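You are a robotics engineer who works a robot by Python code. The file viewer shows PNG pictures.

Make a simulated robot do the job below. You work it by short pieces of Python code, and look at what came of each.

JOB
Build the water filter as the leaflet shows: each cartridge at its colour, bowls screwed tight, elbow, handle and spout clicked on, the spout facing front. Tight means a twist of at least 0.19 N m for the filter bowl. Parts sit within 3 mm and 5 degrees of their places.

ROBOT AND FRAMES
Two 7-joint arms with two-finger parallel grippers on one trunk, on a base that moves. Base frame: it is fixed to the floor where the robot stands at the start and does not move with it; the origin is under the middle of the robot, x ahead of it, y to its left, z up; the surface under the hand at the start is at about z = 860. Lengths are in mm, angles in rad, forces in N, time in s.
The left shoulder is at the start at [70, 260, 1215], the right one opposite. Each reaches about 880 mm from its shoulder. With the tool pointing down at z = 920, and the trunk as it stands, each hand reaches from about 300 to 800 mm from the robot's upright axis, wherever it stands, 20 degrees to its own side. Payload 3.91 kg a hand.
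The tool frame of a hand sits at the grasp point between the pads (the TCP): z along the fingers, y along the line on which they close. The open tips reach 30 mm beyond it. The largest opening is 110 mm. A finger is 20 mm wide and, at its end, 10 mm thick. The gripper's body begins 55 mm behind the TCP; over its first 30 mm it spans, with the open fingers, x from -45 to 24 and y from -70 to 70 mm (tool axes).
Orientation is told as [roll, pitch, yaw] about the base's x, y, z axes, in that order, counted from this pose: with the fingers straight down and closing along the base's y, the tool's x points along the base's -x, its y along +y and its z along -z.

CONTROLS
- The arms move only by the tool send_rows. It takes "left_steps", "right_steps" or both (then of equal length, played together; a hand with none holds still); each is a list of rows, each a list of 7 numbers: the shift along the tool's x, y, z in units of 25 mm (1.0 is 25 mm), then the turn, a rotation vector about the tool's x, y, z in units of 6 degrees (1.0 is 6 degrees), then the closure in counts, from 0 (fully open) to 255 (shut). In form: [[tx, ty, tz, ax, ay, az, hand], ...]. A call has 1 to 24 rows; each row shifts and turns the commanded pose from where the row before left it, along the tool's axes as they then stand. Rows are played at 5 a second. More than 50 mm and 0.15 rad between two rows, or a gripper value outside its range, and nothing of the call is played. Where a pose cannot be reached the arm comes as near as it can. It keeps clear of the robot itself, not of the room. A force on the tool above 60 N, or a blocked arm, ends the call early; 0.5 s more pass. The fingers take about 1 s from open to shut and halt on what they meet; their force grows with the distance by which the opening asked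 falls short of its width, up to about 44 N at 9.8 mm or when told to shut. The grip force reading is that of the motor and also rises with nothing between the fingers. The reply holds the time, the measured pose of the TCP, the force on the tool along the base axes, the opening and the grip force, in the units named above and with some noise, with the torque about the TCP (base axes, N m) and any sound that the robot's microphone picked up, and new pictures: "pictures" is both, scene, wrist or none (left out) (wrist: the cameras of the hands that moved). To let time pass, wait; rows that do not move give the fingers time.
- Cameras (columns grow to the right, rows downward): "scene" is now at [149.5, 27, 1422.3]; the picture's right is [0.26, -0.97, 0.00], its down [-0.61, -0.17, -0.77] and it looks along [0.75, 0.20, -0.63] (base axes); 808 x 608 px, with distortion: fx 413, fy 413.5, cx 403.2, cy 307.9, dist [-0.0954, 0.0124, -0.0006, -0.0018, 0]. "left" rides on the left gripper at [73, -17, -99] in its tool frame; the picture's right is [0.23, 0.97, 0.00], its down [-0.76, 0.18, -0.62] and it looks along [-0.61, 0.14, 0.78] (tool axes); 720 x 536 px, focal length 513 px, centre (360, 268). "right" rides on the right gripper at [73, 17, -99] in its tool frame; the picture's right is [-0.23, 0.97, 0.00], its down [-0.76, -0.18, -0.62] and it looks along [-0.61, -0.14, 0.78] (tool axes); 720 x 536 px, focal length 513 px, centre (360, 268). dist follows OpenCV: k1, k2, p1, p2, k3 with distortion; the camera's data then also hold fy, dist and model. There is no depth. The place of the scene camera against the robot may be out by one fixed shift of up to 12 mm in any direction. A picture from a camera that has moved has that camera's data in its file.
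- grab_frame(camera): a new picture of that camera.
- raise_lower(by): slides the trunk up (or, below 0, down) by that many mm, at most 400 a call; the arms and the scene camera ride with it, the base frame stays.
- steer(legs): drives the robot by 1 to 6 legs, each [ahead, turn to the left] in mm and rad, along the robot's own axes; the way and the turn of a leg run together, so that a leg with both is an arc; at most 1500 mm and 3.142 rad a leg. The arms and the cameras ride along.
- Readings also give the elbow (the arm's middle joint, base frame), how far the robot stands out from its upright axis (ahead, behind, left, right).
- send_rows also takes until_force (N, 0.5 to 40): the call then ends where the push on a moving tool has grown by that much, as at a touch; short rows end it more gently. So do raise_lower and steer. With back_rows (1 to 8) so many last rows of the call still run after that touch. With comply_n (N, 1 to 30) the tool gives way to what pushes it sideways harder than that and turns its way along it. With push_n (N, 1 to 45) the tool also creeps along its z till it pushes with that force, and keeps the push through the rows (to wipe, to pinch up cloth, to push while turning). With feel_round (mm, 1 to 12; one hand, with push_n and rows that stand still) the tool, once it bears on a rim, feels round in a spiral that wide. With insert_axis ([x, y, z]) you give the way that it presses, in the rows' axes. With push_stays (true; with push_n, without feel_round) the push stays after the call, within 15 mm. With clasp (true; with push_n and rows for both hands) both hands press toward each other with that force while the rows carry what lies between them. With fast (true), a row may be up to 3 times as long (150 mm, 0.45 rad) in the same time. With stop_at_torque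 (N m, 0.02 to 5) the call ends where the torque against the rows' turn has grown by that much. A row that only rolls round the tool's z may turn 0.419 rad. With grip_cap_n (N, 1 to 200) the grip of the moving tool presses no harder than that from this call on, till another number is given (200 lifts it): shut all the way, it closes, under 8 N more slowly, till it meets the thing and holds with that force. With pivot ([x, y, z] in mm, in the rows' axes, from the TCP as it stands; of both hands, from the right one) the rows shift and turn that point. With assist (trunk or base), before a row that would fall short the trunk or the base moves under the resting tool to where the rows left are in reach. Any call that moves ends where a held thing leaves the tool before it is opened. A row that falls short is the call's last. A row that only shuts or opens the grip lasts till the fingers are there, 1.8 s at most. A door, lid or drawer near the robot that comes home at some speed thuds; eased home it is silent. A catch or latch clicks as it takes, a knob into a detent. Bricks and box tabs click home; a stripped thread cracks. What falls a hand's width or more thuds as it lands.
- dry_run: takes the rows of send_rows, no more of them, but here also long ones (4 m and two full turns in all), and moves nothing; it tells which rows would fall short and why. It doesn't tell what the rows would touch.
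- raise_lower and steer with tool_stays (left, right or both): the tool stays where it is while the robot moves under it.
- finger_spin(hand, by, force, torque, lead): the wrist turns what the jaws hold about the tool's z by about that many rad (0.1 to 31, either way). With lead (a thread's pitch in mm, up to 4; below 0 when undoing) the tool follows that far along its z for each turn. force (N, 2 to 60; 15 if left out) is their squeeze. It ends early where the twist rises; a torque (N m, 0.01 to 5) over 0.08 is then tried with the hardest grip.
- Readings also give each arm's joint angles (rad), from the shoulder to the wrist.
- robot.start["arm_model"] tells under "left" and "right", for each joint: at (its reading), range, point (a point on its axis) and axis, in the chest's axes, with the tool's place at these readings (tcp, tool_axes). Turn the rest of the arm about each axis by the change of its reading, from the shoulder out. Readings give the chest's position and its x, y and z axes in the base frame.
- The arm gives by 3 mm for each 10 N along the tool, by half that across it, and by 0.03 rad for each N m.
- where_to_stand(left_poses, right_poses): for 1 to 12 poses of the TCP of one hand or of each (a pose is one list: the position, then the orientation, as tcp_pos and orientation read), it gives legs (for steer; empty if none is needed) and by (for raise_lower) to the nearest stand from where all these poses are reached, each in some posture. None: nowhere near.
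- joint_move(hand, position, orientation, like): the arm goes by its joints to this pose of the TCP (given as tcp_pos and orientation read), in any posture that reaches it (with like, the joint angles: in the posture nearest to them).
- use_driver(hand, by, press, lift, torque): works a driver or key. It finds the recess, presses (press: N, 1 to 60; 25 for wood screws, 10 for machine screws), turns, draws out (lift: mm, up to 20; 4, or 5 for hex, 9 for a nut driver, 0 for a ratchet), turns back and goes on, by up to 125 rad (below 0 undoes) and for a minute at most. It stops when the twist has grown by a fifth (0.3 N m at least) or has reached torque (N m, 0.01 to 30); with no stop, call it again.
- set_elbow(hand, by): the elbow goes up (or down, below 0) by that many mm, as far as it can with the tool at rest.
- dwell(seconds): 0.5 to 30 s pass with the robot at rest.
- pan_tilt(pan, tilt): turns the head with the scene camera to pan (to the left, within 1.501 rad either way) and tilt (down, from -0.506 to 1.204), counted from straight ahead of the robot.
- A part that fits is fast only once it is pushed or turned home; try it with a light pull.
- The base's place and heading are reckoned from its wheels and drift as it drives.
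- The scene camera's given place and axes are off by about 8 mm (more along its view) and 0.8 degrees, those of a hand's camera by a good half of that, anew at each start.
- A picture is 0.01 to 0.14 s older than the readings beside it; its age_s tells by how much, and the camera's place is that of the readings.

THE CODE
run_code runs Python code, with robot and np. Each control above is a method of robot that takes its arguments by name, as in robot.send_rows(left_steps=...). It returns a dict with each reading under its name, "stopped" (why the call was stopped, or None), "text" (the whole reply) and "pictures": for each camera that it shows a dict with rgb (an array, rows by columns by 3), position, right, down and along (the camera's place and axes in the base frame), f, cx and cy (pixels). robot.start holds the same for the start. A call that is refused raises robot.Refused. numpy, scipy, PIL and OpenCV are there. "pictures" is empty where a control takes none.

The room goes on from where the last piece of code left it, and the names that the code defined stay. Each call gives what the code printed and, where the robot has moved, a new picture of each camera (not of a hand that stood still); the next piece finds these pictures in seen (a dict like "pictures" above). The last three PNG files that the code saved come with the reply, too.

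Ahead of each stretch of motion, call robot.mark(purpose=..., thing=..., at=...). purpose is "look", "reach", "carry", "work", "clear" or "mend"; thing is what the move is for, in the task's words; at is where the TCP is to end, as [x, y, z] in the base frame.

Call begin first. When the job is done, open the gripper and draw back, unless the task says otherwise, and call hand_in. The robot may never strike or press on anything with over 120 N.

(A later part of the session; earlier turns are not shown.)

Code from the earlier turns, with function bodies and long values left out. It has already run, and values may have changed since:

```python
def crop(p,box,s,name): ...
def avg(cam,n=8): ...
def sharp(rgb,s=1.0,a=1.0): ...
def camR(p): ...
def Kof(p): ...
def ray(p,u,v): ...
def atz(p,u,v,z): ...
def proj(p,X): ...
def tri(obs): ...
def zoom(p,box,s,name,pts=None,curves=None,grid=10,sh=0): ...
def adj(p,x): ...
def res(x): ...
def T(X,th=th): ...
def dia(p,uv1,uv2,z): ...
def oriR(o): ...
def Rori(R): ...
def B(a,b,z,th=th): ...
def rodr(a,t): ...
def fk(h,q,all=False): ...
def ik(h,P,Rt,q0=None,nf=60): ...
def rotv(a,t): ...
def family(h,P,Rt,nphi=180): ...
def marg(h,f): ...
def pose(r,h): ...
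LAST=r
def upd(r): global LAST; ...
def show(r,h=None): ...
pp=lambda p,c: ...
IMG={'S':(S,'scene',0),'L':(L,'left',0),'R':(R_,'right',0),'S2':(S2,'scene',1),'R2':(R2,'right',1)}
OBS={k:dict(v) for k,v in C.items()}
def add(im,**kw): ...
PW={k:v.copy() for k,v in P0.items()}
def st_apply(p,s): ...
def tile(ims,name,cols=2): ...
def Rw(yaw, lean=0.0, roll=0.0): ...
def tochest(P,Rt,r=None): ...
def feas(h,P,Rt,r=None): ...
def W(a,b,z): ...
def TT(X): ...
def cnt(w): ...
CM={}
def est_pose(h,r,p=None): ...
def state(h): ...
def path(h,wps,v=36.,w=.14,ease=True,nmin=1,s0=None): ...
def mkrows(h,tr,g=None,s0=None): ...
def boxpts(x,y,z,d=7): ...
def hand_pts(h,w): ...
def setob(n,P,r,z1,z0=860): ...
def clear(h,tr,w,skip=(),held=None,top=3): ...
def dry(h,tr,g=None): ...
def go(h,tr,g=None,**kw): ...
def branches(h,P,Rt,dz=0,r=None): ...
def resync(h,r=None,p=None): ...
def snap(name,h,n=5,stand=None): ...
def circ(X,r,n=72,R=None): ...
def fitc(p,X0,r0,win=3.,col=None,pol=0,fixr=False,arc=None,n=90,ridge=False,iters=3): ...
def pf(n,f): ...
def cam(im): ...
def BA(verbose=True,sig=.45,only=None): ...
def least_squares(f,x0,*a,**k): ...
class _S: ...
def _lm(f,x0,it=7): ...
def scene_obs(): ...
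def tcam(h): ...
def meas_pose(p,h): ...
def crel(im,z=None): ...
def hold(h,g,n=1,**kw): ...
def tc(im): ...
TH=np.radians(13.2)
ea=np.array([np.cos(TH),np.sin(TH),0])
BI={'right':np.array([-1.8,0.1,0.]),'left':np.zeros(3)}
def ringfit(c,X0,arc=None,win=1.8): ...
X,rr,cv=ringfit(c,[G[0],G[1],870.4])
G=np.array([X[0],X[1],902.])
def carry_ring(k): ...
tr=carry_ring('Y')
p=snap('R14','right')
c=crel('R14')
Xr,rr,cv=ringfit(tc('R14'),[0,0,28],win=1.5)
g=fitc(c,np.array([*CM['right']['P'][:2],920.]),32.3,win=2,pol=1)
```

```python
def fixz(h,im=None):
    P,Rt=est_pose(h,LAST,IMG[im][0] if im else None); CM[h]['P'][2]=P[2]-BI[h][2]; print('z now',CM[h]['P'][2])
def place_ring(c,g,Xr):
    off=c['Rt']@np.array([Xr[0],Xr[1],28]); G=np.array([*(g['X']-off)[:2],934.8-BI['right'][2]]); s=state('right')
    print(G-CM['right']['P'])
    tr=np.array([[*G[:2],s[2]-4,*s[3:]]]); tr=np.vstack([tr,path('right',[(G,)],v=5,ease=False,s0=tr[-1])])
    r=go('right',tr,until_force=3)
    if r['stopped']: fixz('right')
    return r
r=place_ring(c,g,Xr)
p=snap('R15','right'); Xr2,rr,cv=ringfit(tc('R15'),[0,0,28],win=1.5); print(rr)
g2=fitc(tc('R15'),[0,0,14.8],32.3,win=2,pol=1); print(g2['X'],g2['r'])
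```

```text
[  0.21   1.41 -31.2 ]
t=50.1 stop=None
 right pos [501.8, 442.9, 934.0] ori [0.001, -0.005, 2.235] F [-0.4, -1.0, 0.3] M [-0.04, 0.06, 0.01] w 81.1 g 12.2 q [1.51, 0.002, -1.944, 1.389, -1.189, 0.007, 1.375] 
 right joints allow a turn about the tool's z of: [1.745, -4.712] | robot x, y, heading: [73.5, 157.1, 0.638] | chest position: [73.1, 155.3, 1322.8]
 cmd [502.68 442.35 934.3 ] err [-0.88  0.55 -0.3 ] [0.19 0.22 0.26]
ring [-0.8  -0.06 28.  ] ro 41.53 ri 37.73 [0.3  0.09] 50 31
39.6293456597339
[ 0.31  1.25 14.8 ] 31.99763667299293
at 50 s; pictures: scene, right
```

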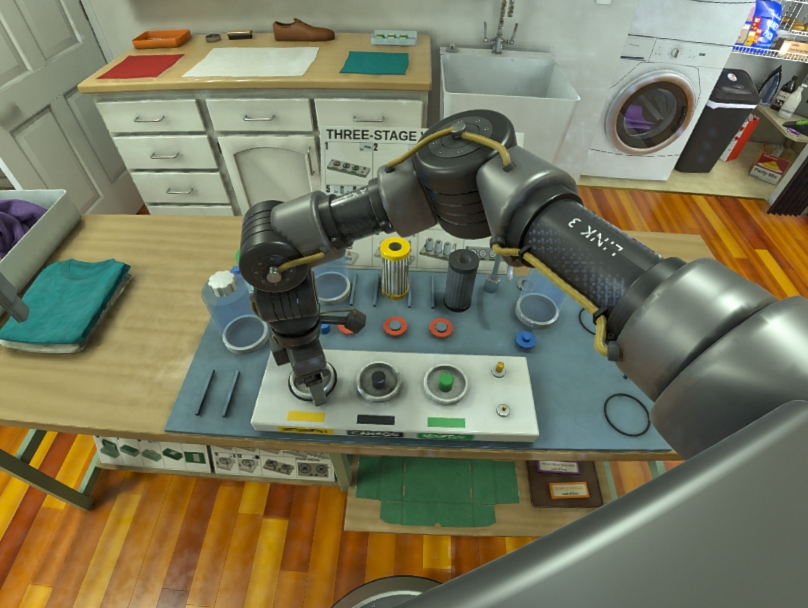

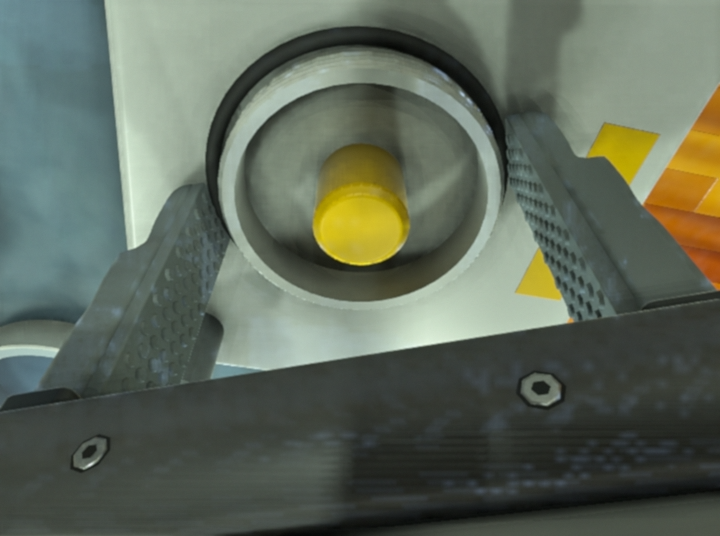

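```python
def leave_to_ring(o,yaw):
    c0=CM['right']['P'].copy()
    robot.mark(purpose="clear",thing="O-ring",at=[float(x) for x in c0+[0,0,40]])
    r=hold('right',cnt(94))
    Hv=np.array([*PW[o][:2],914])-BI['right']; u=(Hv-c0); u[2]=0; L=np.linalg.norm(u); u/=L
    tr=path('right',[(c0+[0,0,32]+3*u,),(np.array([*(c0+u*70)[:2],985]),),(np.array([*(Hv-u*90)[:2],978]),yaw),(Hv+[0,0,30]-8*u,),(Hv,)])
    print(len(tr),clear('right',tr,94),dry('right',tr))
    robot.mark(purpose="reach",thing="O-ring",at=[float(Hv[0]),float(Hv[1]),899])
    return tr
tr=leave_to_ring('o2',TH+2.0); r=go('right',tr)
p=snap('R16','right'); snap('S16','scene'); c=crel('R16'); print(c['zb'])
X,rr,cv=ringfit(c,[*CM['right']['P'][:2],870.4],win=2.5); zoom(c,(100,0,620,340),2,'a.png',curves=cv,grid=20); zoom(cam('S16'),(240,320,480,430),5,'b.png')
```

```text
t=50.9 stop=None
 right pos [501.8, 443.2, 933.9] ori [-0.001, -0.005, 2.235] F [-0.3, -0.5, -0.2] M [-0.01, -0.03, -0.01] w 94.2 g 0.0 q [1.51, 0.002, -1.946, 1.388, -1.189, 0.007, 1.374] 
 right joints allow a turn about the tool's z of: [1.745, -4.712] | robot x, y, heading: [73.5, 157.1, 0.638] | chest position: [73.0, 155.3, 1322.8]
 cmd [502.68 442.35 934.3 ] err [-0.88  0.85 -0.4 ] [0.26 0.13 0.26]
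19 [('pYc', (8, 0)), ('sstub', (22, 11)), ('barb', (23, 0))] every row is in reach
t=55.8 stop=None
 right pos [599.1, -97.1, 914.1] ori [0.001, -0.005, 2.235] F [0.3, -0.2, -0.7] M [0.01, 0.02, 0.01] w 94.2 g 0.0 q [1.527, 1.517, -2.162, 2.105, -1.005, -0.305, 0.473] 
 right joints allow a turn about the tool's z of: [2.443, -3.491] | robot x, y, heading: [73.4, 157.1, 0.638] | chest position: [74.4, 154.2, 1324.9]
 cmd [600.99 -97.18 913.5 ] err [-1.89  0.08  0.6 ] [0.19 0.22 0.26]
0.8625921841393165
ring [600.77 -96.38 870.4 ] ro 41.89 ri 37.42 [-0.22  0.45] 88 90
at 56 s; pictures: scene, right, a.png, b.png
```

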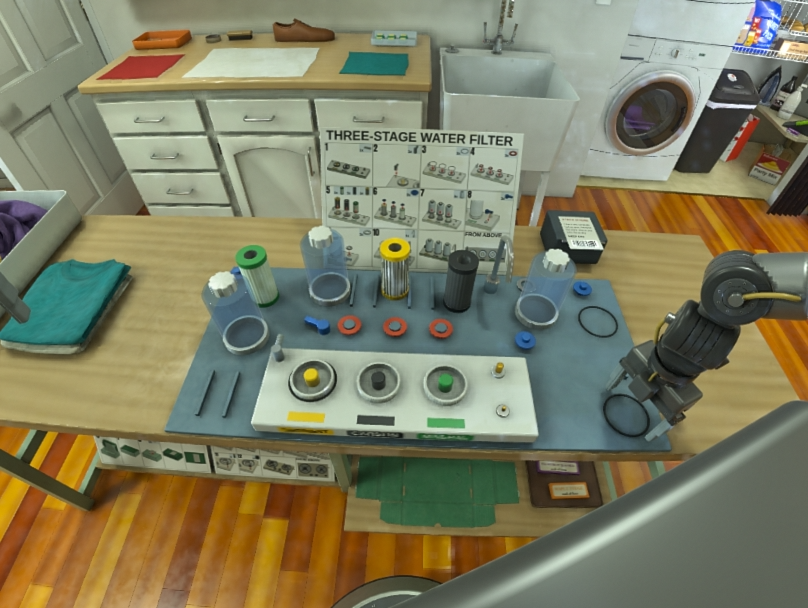

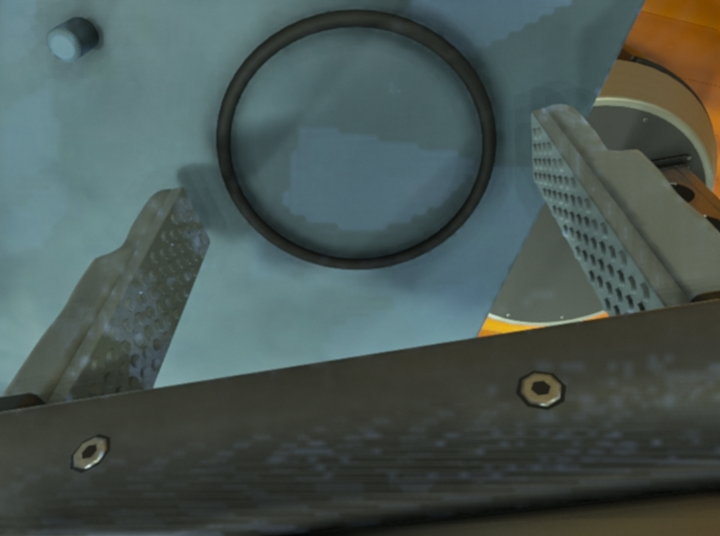

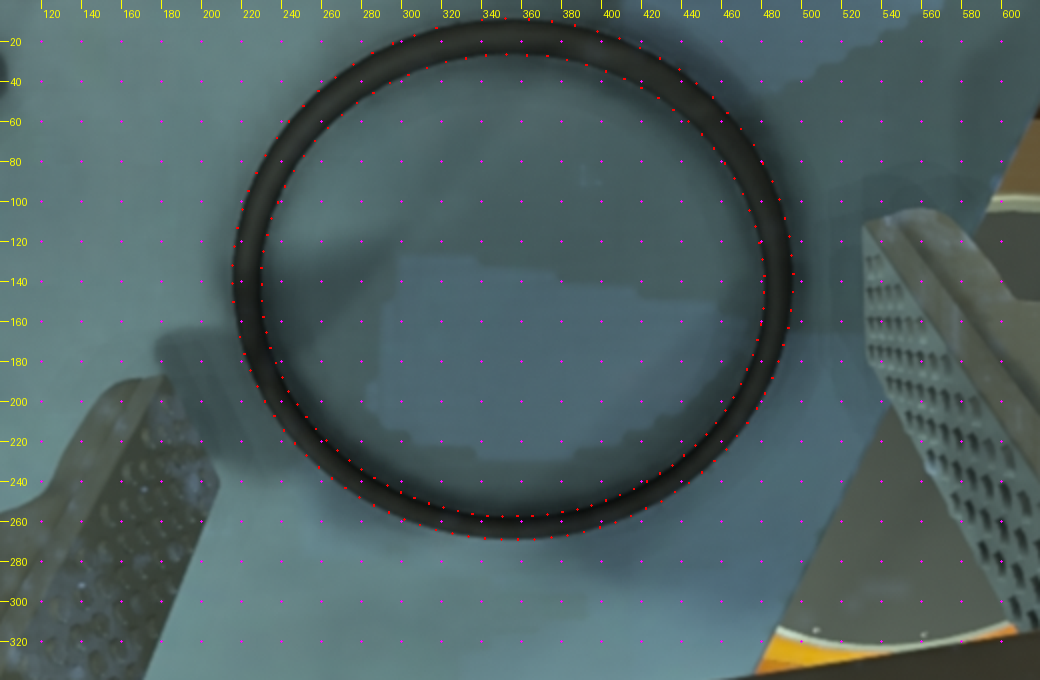

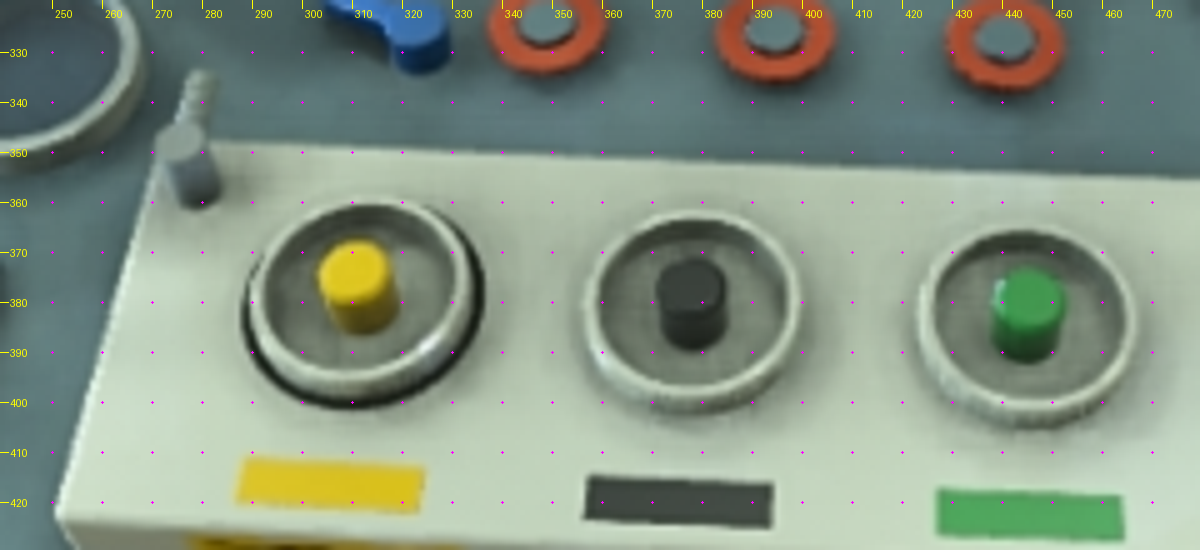

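```python
def depth_from_r(h,X,r,rtrue):
    o=tcam(h)['position']; return o+(np.array(X)-o)*rtrue/r
def grab_ring(im):
    c=crel(im); t=tc(im); X,rr,cv=ringfit(t,[0,0,43],win=3); X=depth_from_r('right',X,rr,39.40)
    d=c['Rt']@(X-[0,0,28.4]); print('move',d); assert np.abs(d[:2]).max()<5 and -18<d[2]<-11
    r=go('right',path('right',[(CM['right']['P']+d,)],v=8),cnt(91))
    p=snap('tmp','right',2); X,rr,cv=ringfit(tc('tmp'),[0,0,28],win=3); X=depth_from_r('right',X,rr,39.40); print(X)
    assert np.abs(X[:2]).max()<3.5 and abs(X[2]-28.2)<1.0
    r=hold('right',255); assert 79<r['right_width']<83
def look_socket(im,k):
    p=snap(im,'right'); c=crel(im); print(c['zb'])
    Xr,rr,cv=ringfit(tc(im),[0,0,28],win=1.5); print(depth_from_r('right',Xr,rr,39.4))
    g=fitc(c,np.array([*CM['right']['P'][:2],920.]),32.3,win=2,pol=1); pf('c'+k,g)
    OBS['c'+k][im]=(*g['uv'],.5)
    zoom(c,(150,0,570,320),2.2,'a.png',curves=cv+[g['E']],grid=20)
    return c,g,Xr
grab_ring('R16')
tr=carry_ring('K'); r=go('right',tr)
c,g,Xr=look_socket('R17','K')
```

```text
ring [-0.07 -0.28 43.  ] ro 41.57 ri 37.13 [-0.47 -0.13] 87 90
move [  0.08   0.35 -14.79]
t=57.0 stop=None
 right pos [599.7, -96.7, 899.6] ori [-0.001, -0.004, 2.235] F [0.8, 0.3, 1.7] M [0.02, -0.08, 0.0] w 91.3 g 0.2 q [1.484, 1.487, -2.182, 2.068, -0.937, -0.316, 0.454] 
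 right joints allow a turn about the tool's z of: [2.443, -3.316] | robot x, y, heading: [73.5, 157.1, 0.638] | chest position: [74.3, 154.4, 1324.9]
 cmd [601.08 -96.83 898.71] err [-1.38  0.13  0.89] [0.22 0.1  0.26]
ring [-0.51  1.9  28.  ] ro 41.69 ri 37.14 [-0.58 -0.1 ] 83 90
[-0.48  1.9  27.95]
t=58.2 stop=None
 right pos [599.2, -96.9, 899.6] ori [-0.001, -0.004, 2.235] F [0.4, 0.0, 0.8] M [0.01, 0.01, 0.02] w 81.2 g 12.7 q [1.484, 1.487, -2.182, 2.07, -0.939, -0.318, 0.454] 
 right joints allow a turn about the tool's z of: [2.443, -3.316] | robot x, y, heading: [73.5, 157.1, 0.638] | chest position: [74.4, 154.3, 1324.9]
 cmd [601.08 -96.83 898.71] err [-1.88 -0.07  0.89] [0.22 0.1  0.26]
16 [('pKc', (16, 15)), ('pK', (19, 13)), ('pG', (22, 12))] every row is in reach
t=62.4 stop=None
 right pos [526.1, 332.3, 967.0] ori [-0.001, -0.004, 2.235] F [-0.6, 0.3, 0.2] M [0.0, 0.01, 0.02] w 81.2 g 13.0 q [1.56, 0.298, -1.934, 1.817, -1.215, -0.096, 1.478] 
 right joints allow a turn about the tool's z of: [1.571, -4.538] | robot x, y, heading: [73.5, 157.1, 0.638] | chest position: [72.9, 154.5, 1331.3]
 cmd [527.39 331.86 965.5 ] err [-1.29  0.44  1.5 ] [0.22 0.1  0.26]
1.2403750799534237
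ring [-1.08 -0.03 28.  ] ro 41.64 ri 37.32 [-0.47 -0.13] 70 82
[-0.94 -0.   27.75]
cK [526.23 331.32 920.  ] T [587.99 202.4 ] r 32.17 uv [360.96 154.07] inl 71/90
at 62 s; pictures: scene, right, a.png
```

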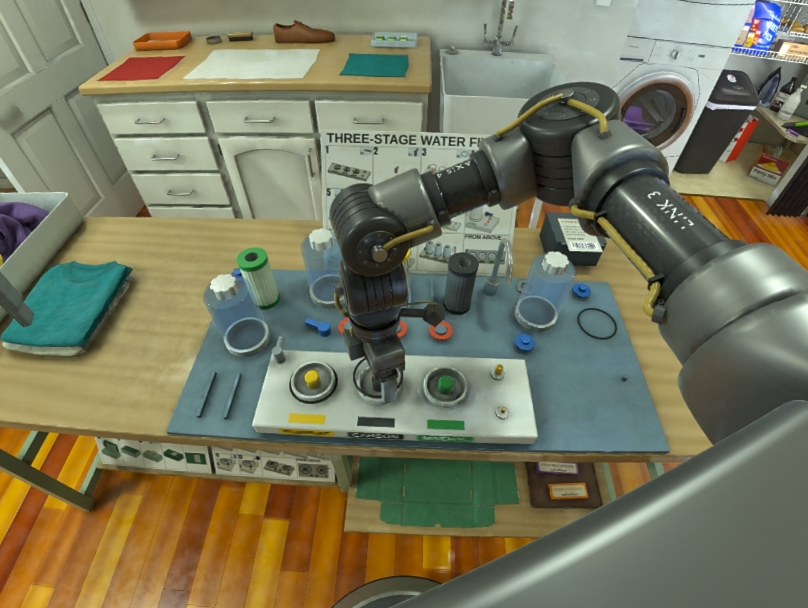

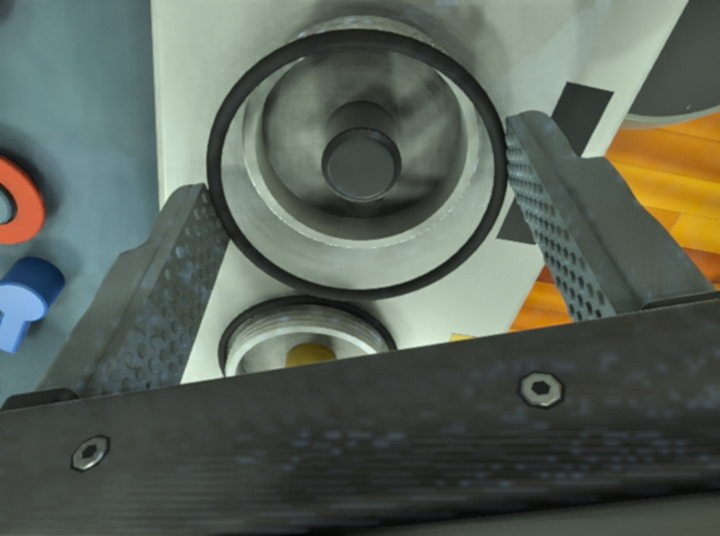

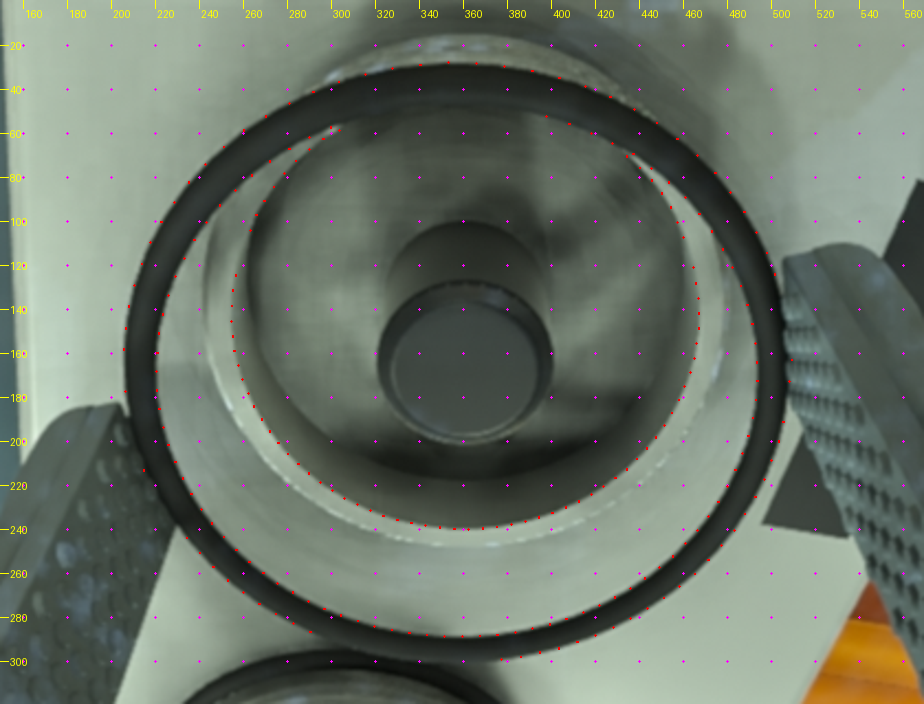

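```python
def check_ring(im):
    p=snap(im,'right',3); Xr2,rr,cv=ringfit(tc(im),[0,0,28],win=1.5)
    g2=fitc(tc(im),[0,0,14.8],32.3,win=2.5,pol=1); print('collar',depth_from_r('right',g2['X'],g2['r'],32.25),g2['r'])
g['X']=g['X']+0.7*c['Rt'][:,1]
r=place_ring(c,g,Xr); check_ring('R18')
```

```text
[ -1.04  -1.9  -31.2 ]
t=64.1 stop=stopped in row 6 (right hand): the force on the tool changed by as much as was asked; the commanded pose now lies on the row's line, as far along as the tool got
 right pos [525.5, 329.4, 948.9] ori [-0.001, -0.004, 2.235] F [-0.1, -0.1, -0.5] M [0.04, -0.01, 0.01] w 81.2 g 13.4 q [1.525, 0.298, -1.946, 1.799, -1.199, -0.129, 1.459] 
 right joints allow a turn about the tool's z of: [1.571, -4.538] | robot x, y, heading: [73.5, 157.1, 0.638] | chest position: [72.9, 154.4, 1331.2] | stopped in row 6 (right hand): the force on the tool changed by as much as was asked; the commanded pose now lies on the row's line, as far along as the tool got
 cmd [526.35 329.95 934.3 ] err [-0.85 -0.55 14.6 ] [0.22 0.1  0.26]
z now 948.3416969077446
ring [-1.21 -0.07 28.  ] ro 41.76 ri 37.36 [-0.46 -0.15] 72 79
collar [ 2.51 -0.02 13.07] 32.755367782934584
at 64 s; pictures: scene, right
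```

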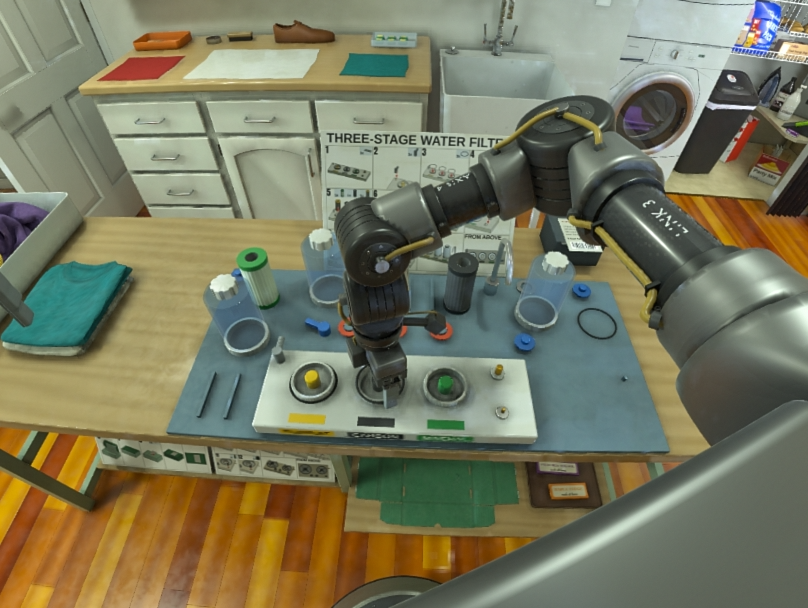

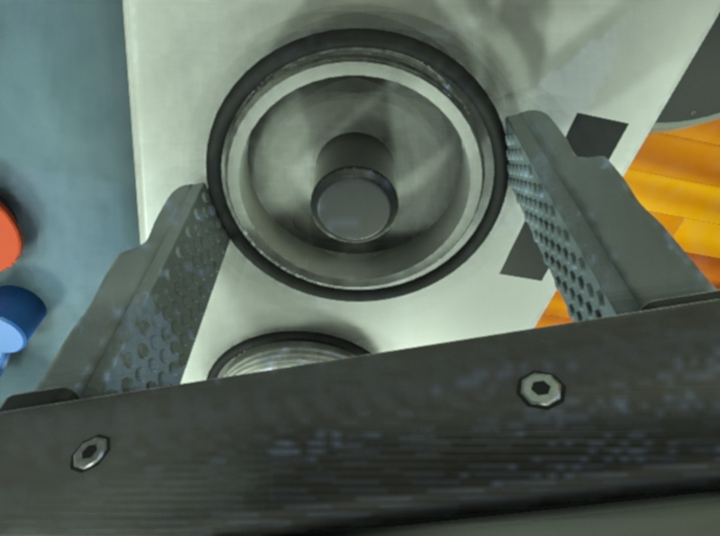

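```python
t=tc('R18')
Xr,rr,cv=ringfit(t,[0,0,28],win=1.5); Xr=depth_from_r('right',Xr,rr,39.4); print(Xr)
g2=fitc(t,[0,0,28.5],32.3,win=3,pol=1); Xc=depth_from_r('right',g2['X'],g2['r'],32.25); print(g2['X'],g2['r'],g2['inl'],Xc)
zoom(t,(190,10,530,320),4,'a.png',curves=cv+[g2['E']],grid=20)
```

```text
ring [-1.21 -0.07 28.  ] ro 41.76 ri 37.36 [-0.46 -0.15] 72 79
[-0.92 -0.   27.49]
[-2.11 -1.1  28.5 ] 32.04745062425242 66 [-2.55 -1.22 29.3 ]
at 64 s; pictures: a.png
```

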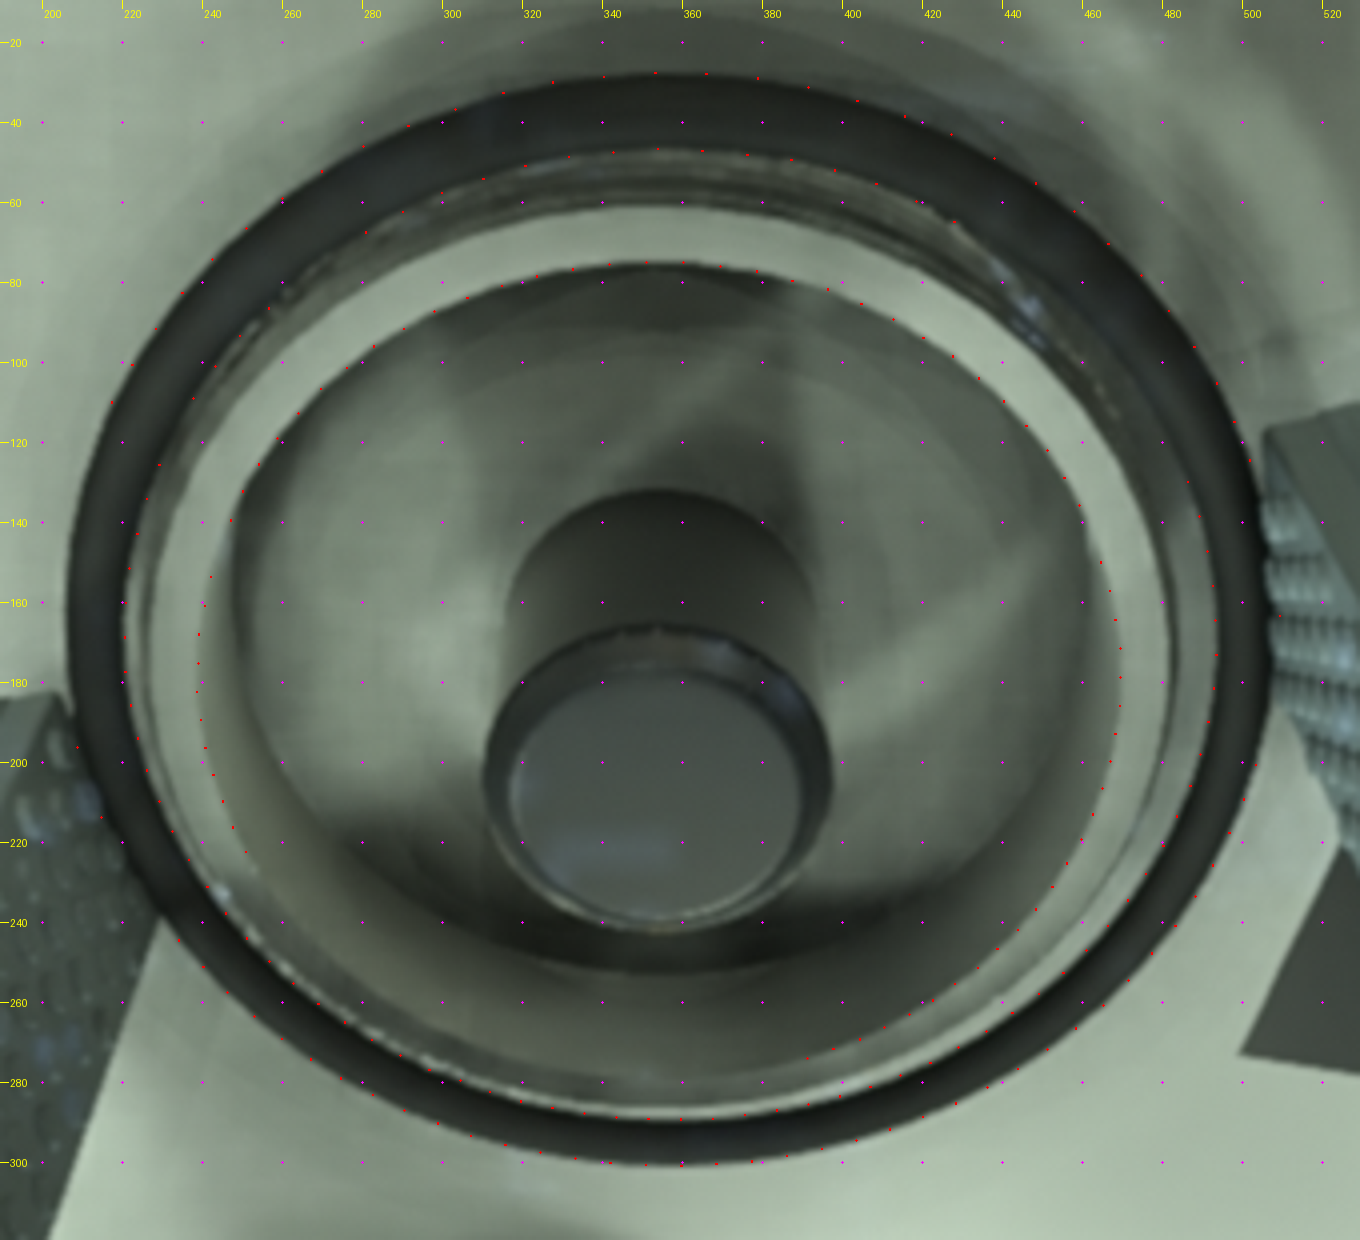

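```python
def nudge_down(h,d,z,v=5,uf=3,first=0.5,**kw):
    s=state(h); G=np.array([s[0]+d[0],s[1]+d[1],z])
    tr=np.array([[*G[:2],s[2]+first,*s[3:]]]); tr=np.vstack([tr,path(h,[(G,)],v=v,ease=False,s0=tr[-1])])
    r=go(h,tr,until_force=uf,**kw)
    if r['stopped']: fixz(h)
    return r
Rt=crel('R18')['Rt']; d=Rt@(Xc-Xr); print(d)
r=nudge_down('right',d*.9,934.0); check_ring('R19')
```

```text
[-0.05  2.04 -1.8 ]
t=65.4 stop=stopped in row 4 (right hand): the force on the tool changed by as much as was asked; the commanded pose now lies on the row's line, as far along as the tool got
 right pos [525.5, 331.5, 943.6] ori [-0.001, -0.004, 2.235] F [-0.7, 0.0, 0.5] M [-0.01, 0.01, 0.01] w 81.2 g 12.7 q [1.513, 0.291, -1.946, 1.782, -1.196, -0.134, 1.45] 
 right joints allow a turn about the tool's z of: [1.571, -4.538] | robot x, y, heading: [73.5, 157.1, 0.638] | chest position: [72.8, 154.3, 1331.2] | stopped in row 4 (right hand): the force on the tool changed by as much as was asked; the commanded pose now lies on the row's line, as far along as the tool got
 cmd [526.31 331.79 934.  ] err [-0.81 -0.29  9.6 ] [0.22 0.1  0.26]
z now 943.1539884903888
ring [-1.49 -0.34 28.  ] ro 41.76 ri 37.92 [0.12 0.45] 72 67
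collar [ 3.56  0.53 11.76] 33.15006408873469
at 65 s; pictures: scene, right
```

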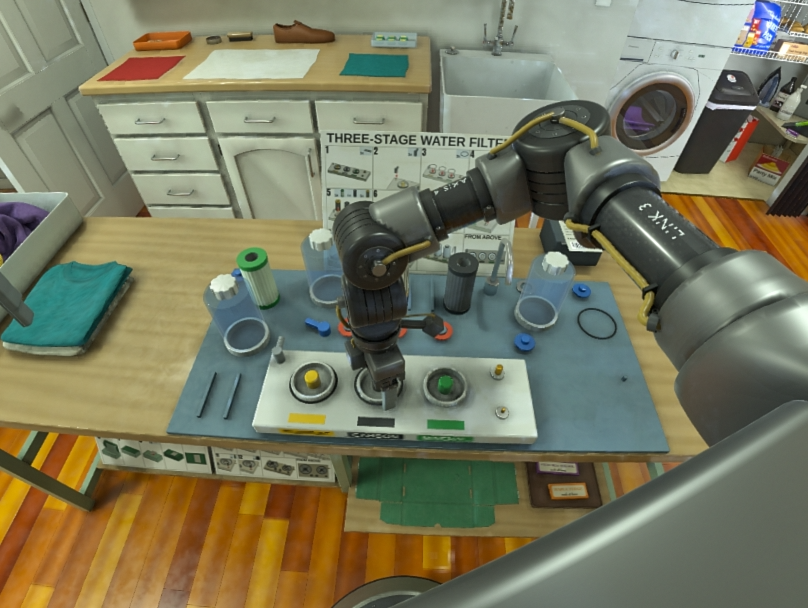

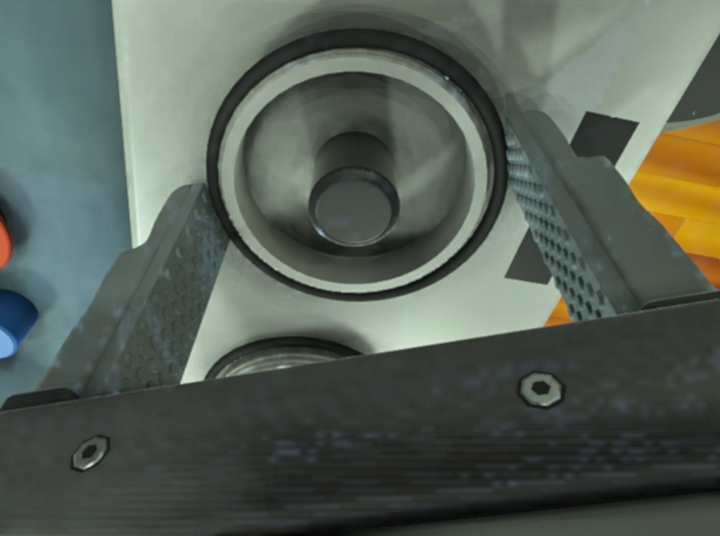

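```python
t=tc('R19')
fo=fitc(t,[-1,0,27.5],41.6,win=1.5,pol=1); print(fo['X'],fo['r'])
g2=fitc(t,[0,0,24],32.3,win=3,pol=1); Xc=depth_from_r('right',g2['X'],g2['r'],32.25); print(g2['X'],g2['r'],g2['inl'],Xc)
zoom(t,(190,10,530,320),4,'a.png',curves=[fo['E'],g2['E']],grid=20)
```

```text
[-1.15 -0.06 27.5 ] 41.58458929418634
[ 0.01 -0.68 24.  ] 32.25656153665389 89 [ 0.02 -0.68 23.98]
at 65 s; pictures: a.png
```

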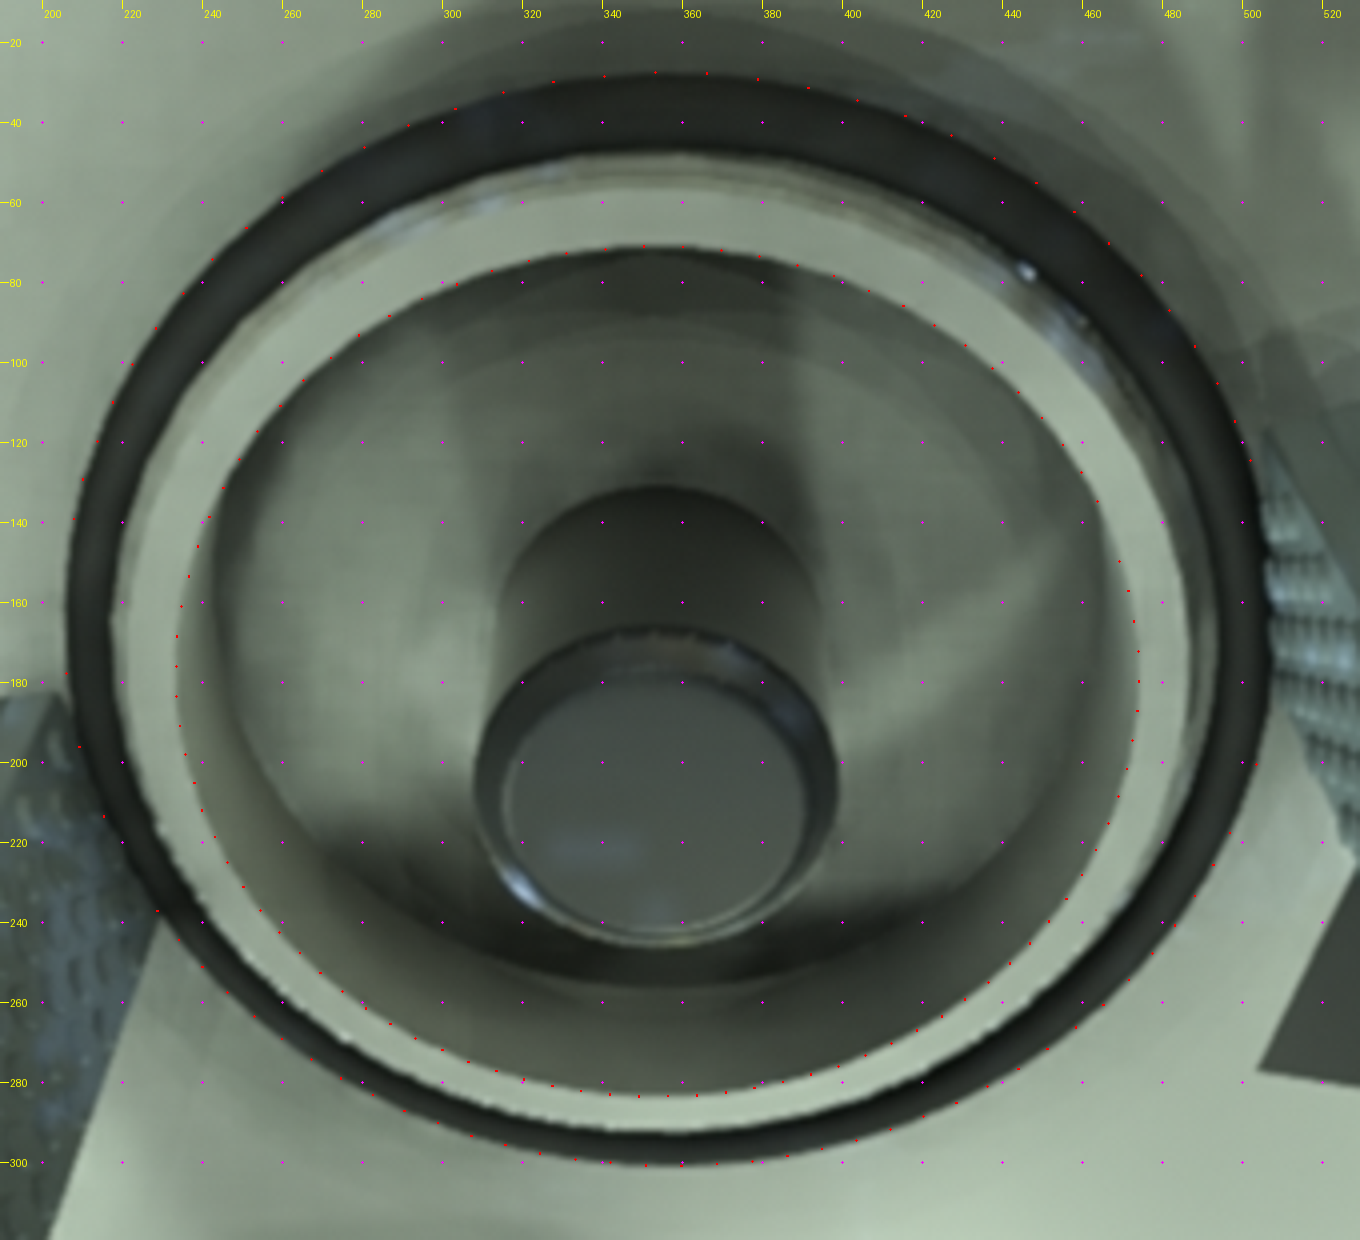

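```python
d=Rt@np.array([0.7,-0.55,0]); r=nudge_down('right',d,CM['right']['P'][2]-9.1,v=3,uf=6,first=-1); check_ring('R20')
```

```text
t=66.5 stop=None
 right pos [526.0, 331.5, 935.0] ori [0.0, 0.0, 2.233] F [1.7, -0.5, 4.0] M [-0.17, -0.09, 0.07] w 81.2 g 12.7 q [1.496, 0.291, -1.953, 1.765, -1.187, -0.147, 1.435] 
 right joints allow a turn about the tool's z of: [1.571, -4.538] | robot x, y, heading: [73.5, 157.1, 0.638] | chest position: [72.8, 154.2, 1331.3]
 cmd [527.17 331.58 934.05] err [-1.17 -0.08  0.95] [0.   0.   0.15]
ring [-1.13  0.   28.  ] ro 41.49 ri 37.59 [ 0.16 -0.03] 50 36
collar [-1.32 -0.14 15.51] 32.04566473405572
at 67 s; pictures: scene, right
```

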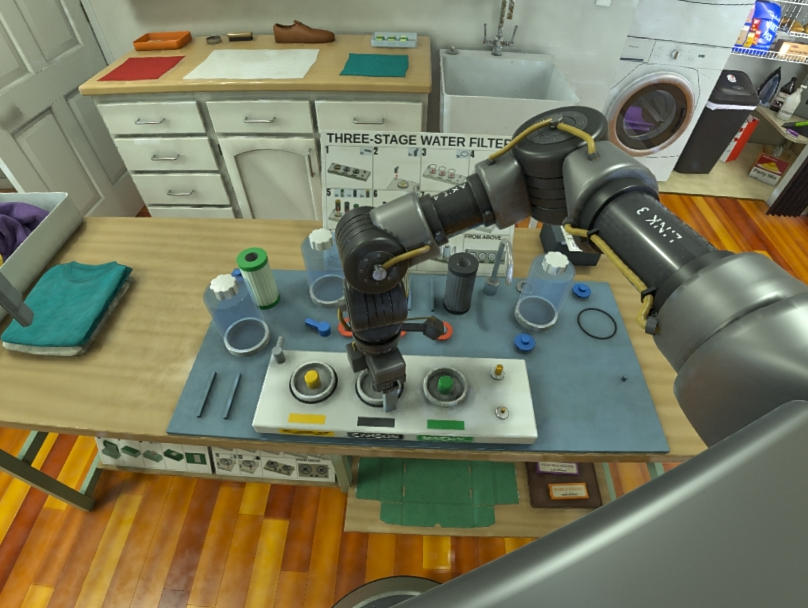

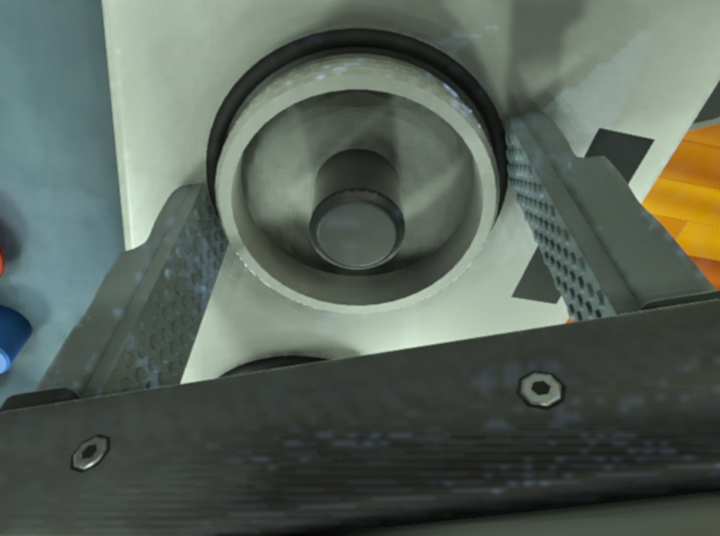

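```python
def leave_to_ring(o,yaw):
    c0=CM['right']['P'].copy()
    robot.mark(purpose="clear",thing="O-ring",at=[float(x) for x in c0+[0,0,40]])
    r=go('right',path('right',[(c0+[0,0,1.2],)],ease=False),cnt(94))
    Hv=np.array([*PW[o][:2],914])-BI['right']
    tr=path('right',[(c0+[0,0,32],),(W(592,130,985),),(W(620,-100,992),),(W(720,-235,965),yaw),(Hv+[0,0,20],),(Hv,)])
    print(len(tr),clear('right',tr,94,top=5),dry('right',tr))
    robot.mark(purpose="reach",thing="O-ring",at=[float(Hv[0]),float(Hv[1]),899])
    return tr
BI['right']=np.array([-1.2,0,0.6])
tr=leave_to_ring('o3',TH+2.5)
print(clear('right',[tr[-1]-[0,0,15,0,0]],94))
```

```text
t=67.2 stop=None
 right pos [526.0, 331.7, 935.0] ori [0.0, 0.0, 2.233] F [-1.3, 0.9, 0.0] M [-0.01, 0.07, -0.04] w 94.0 g 0.0 q [1.496, 0.29, -1.953, 1.765, -1.187, -0.147, 1.436] 
 right joints allow a turn about the tool's z of: [1.571, -4.538] | robot x, y, heading: [73.5, 157.1, 0.638] | chest position: [73.0, 154.4, 1331.2]
 cmd [527.17 331.58 935.25] err [-1.17  0.12 -0.25] [0.   0.   0.15]
19 [('pKc', (9, 0)), ('bowlR', (12, 17)), ('capB', (26, 18)), ('bowlRk', (32, 17)), ('pK', (34, 0))] every row is in reach
[('bowlR', (12, 0)), ('capB', (26, 0)), ('bowlRk', (32, 0))]
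at 67 s; pictures: scene, right
```

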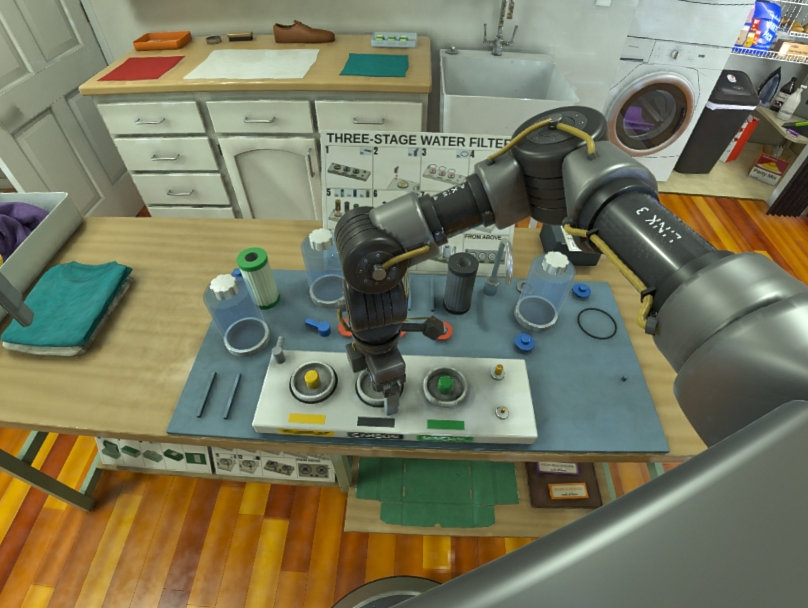

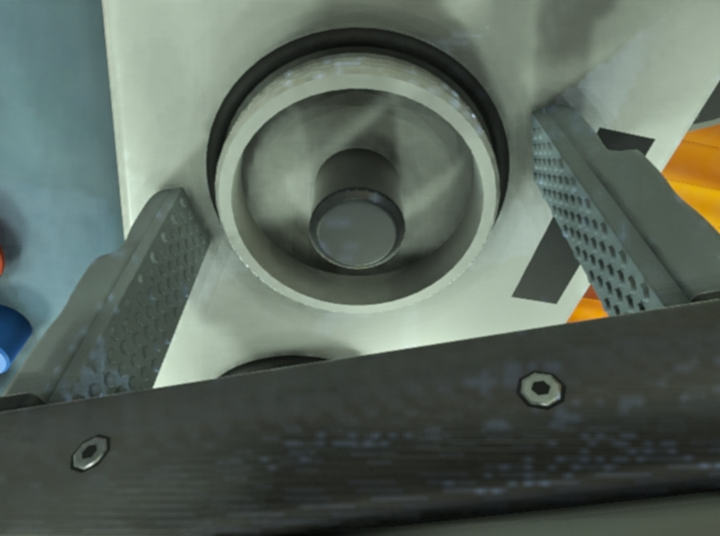

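```python
def hand_pts(h,w):
    sg=1 if h=='right' else -1; o=[]
    for s in(-1,1):
        o+=[boxpts((-10,10),(s*w/2,s*(w/2+10)),(5,30),4),boxpts((-10,10),(s*w/2,s*(w/2+15)),(-55,5),6)]
    yy=max(62,w/2+15)
    o+=[boxpts((-24,24),(-yy,yy),(-85,-55)),boxpts((-26,26),(-62,62),(-120,-85)),boxpts((-46,-24),(-24,24),(-120,-62)),boxpts((-44,44),(-44,44),(-230,-120),12),boxpts((58,105),(-2*sg,40*sg),(-135,-82))]
    return np.vstack(o)
c0=CM['right']['P'].copy(); Hv=np.array([*PW['o3'][:2],914])-BI['right']
tr=path('right',[(c0+[0,0,32],),(W(592,130,985),),(W(620,-100,992),),(W(720,-235,965),TH+2.35),(Hv+[0,0,20],),(Hv,)])
print(len(tr),clear('right',tr,94,top=5))
r=go('right',tr)
p=snap('R21','right'); snap('S21','scene')
```

```text
19 [('pKc', (9, 0)), ('capB', (18, 17)), ('bowlR', (24, 17)), ('pK', (34, 0)), ('pG', (35, 3))]
t=71.7 stop=None
 right pos [805.3, -53.7, 912.4] ori [-0.004, 0.001, 2.578] F [-0.4, 0.6, 0.6] M [-0.03, 0.01, 0.01] w 94.3 g 0.0 q [1.506, 1.107, -2.108, 1.271, -0.986, 0.14, -0.157] 
 right joints allow a turn about the tool's z of: [3.316, -2.967] | robot x, y, heading: [73.4, 157.1, 0.638] | chest position: [74.2, 154.5, 1330.4]
 cmd [806.28 -52.23 913.4 ] err [-0.98 -1.47 -1.  ] [ 0.16 -0.17 -0.14]
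at 72 s; pictures: scene, right
```

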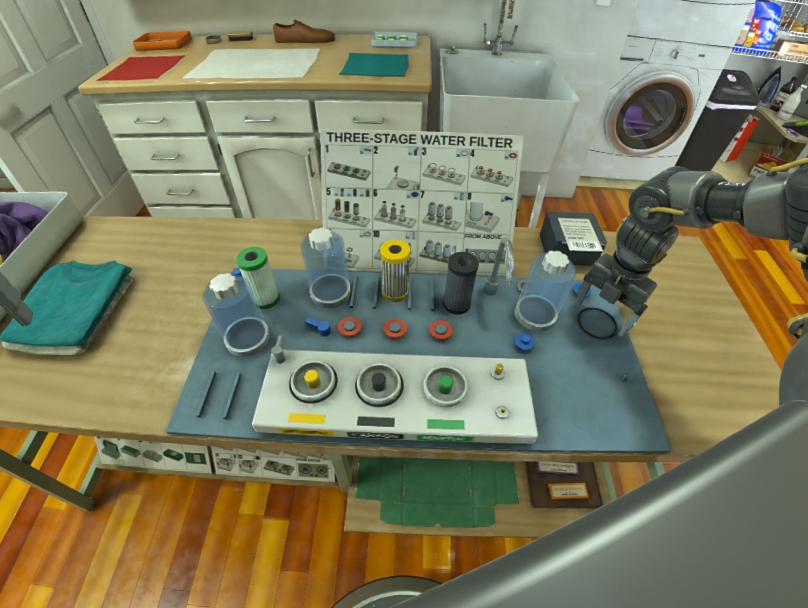

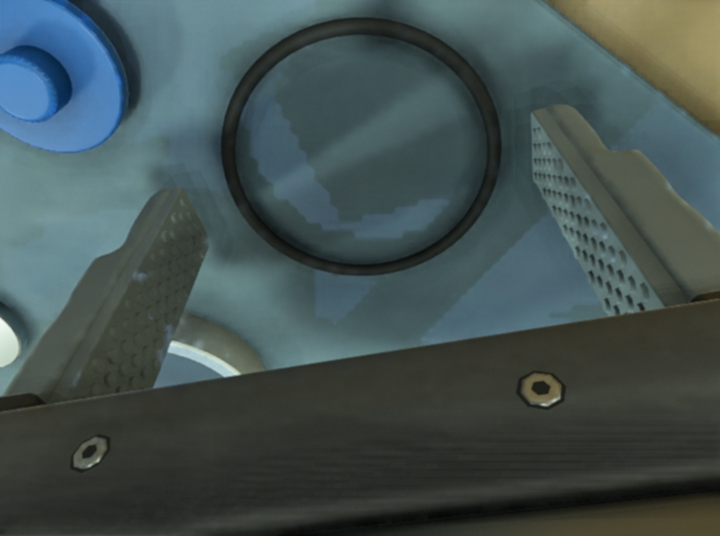

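```python
grab_ring('R21')
p=snap('tmp','right',3); Xr,rr,cv=ringfit(tc('tmp'),[0,0,28],win=2.5)
c0=CM['right']['P'].copy(); off=Rw(TH+2.0)@np.array([Xr[0],Xr[1],0])
Hv=np.array([PW['cG'][0]-.5,PW['cG'][1]+.7,954])-BI['right']-off
robot.mark(purpose="carry",thing="O-ring",at=[float(Hv[0]),float(Hv[1]),935])
tr=path('right',[(c0+[0,0,25]-5*ea,),(W(690,-215,965),),(W(610,-70,988),TH+2.0),(W(588,60,980),),(Hv+[0,0,12],),(Hv,)])
print(len(tr),clear('right',tr,82,held=circ([0,0,30],42),top=4),dry('right',tr))
r=go('right',tr)
def ring_vs_collar(im,z):
    p=snap(im,'right'); t=tc(im)
    Xr,rr,cv=ringfit(t,[0,0,28],win=2); Xr=depth_from_r('right',Xr,rr,39.4)
    g2=fitc(t,[0,0,z],32.3,win=3,pol=1); Xc=depth_from_r('right',g2['X'],g2['r'],32.25); print(Xr,Xc,g2['inl'])
    zoom(t,(190,10,530,320),3,'a.png',curves=cv+[g2['E']],grid=20); return Xr,Xc
Xr,Xc=ring_vs_collar('R22',34.5)
```

```text
ring [-2.58  0.66 43.  ] ro 42.02 ri 37.50 [-0.52 -0.08] 88 90
move [ -2.04   0.38 -13.33]
t=72.7 stop=None
 right pos [804.0, -54.2, 900.6] ori [-0.004, 0.001, 2.578] F [0.7, -0.5, 0.1] M [0.03, -0.03, 0.0] w 91.0 g 0.0 q [1.473, 1.1, -2.107, 1.262, -0.956, 0.136, -0.154] 
 right joints allow a turn about the tool's z of: [3.316, -2.967] | robot x, y, heading: [73.5, 157.1, 0.638] | chest position: [74.1, 154.3, 1330.5]
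 cmd [804.23 -51.85 900.07] err [-0.23 -2.35  0.53] [ 0.16 -0.17 -0.14]
ring [ 0.51 -1.32 28.  ] ro 41.30 ri 36.80 [-0.55 -0.13] 78 88
[-0.11 -1.49 29.14]
t=74.1 stop=None
 right pos [803.9, -54.2, 900.8] ori [-0.004, 0.0, 2.578] F [-0.3, 0.1, 0.7] M [0.03, -0.01, -0.01] w 81.3 g 12.5 q [1.473, 1.1, -2.105, 1.26, -0.956, 0.138, -0.155] 
 right joints allow a turn about the tool's z of: [3.316, -2.967] | robot x, y, heading: [73.5, 157.1, 0.638] | chest position: [74.0, 154.3, 1330.5]
 cmd [804.23 -51.85 900.07] err [-0.33 -2.35  0.73] [ 0.19 -0.12 -0.14]
ring [ 0.61  0.23 28.  ] ro 41.22 ri 36.73 [-0.55 -0.1 ] 82 89
15 [('pGc', (5, 14)), ('pG', (22, 12)), ('bowlR', (23, 1)), ('sstub', (24, 11))] every row is in reach
t=77.6 stop=None
 right pos [551.1, 222.4, 951.8] ori [0.005, 0.002, 2.229] F [-0.1, -0.8, -0.4] M [-0.01, 0.02, 0.04] w 81.3 g 12.2 q [1.543, 0.585, -1.967, 2.063, -1.215, -0.209, 1.422] 
 right joints allow a turn about the tool's z of: [1.571, -4.363] | robot x, y, heading: [73.4, 157.1, 0.638] | chest position: [74.6, 153.4, 1325.1]
 cmd [551.87 223.97 953.4 ] err [-0.77 -1.57 -1.6 ] [-0.27  0.16 -0.08]
ring [ 0.52  0.27 28.  ] ro 41.13 ri 36.82 [-0.41 -0.12] 80 83
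[-0.21  0.1  29.36] [-0.77 -0.41 33.3 ] 69
at 78 s; pictures: scene, right, a.png
```

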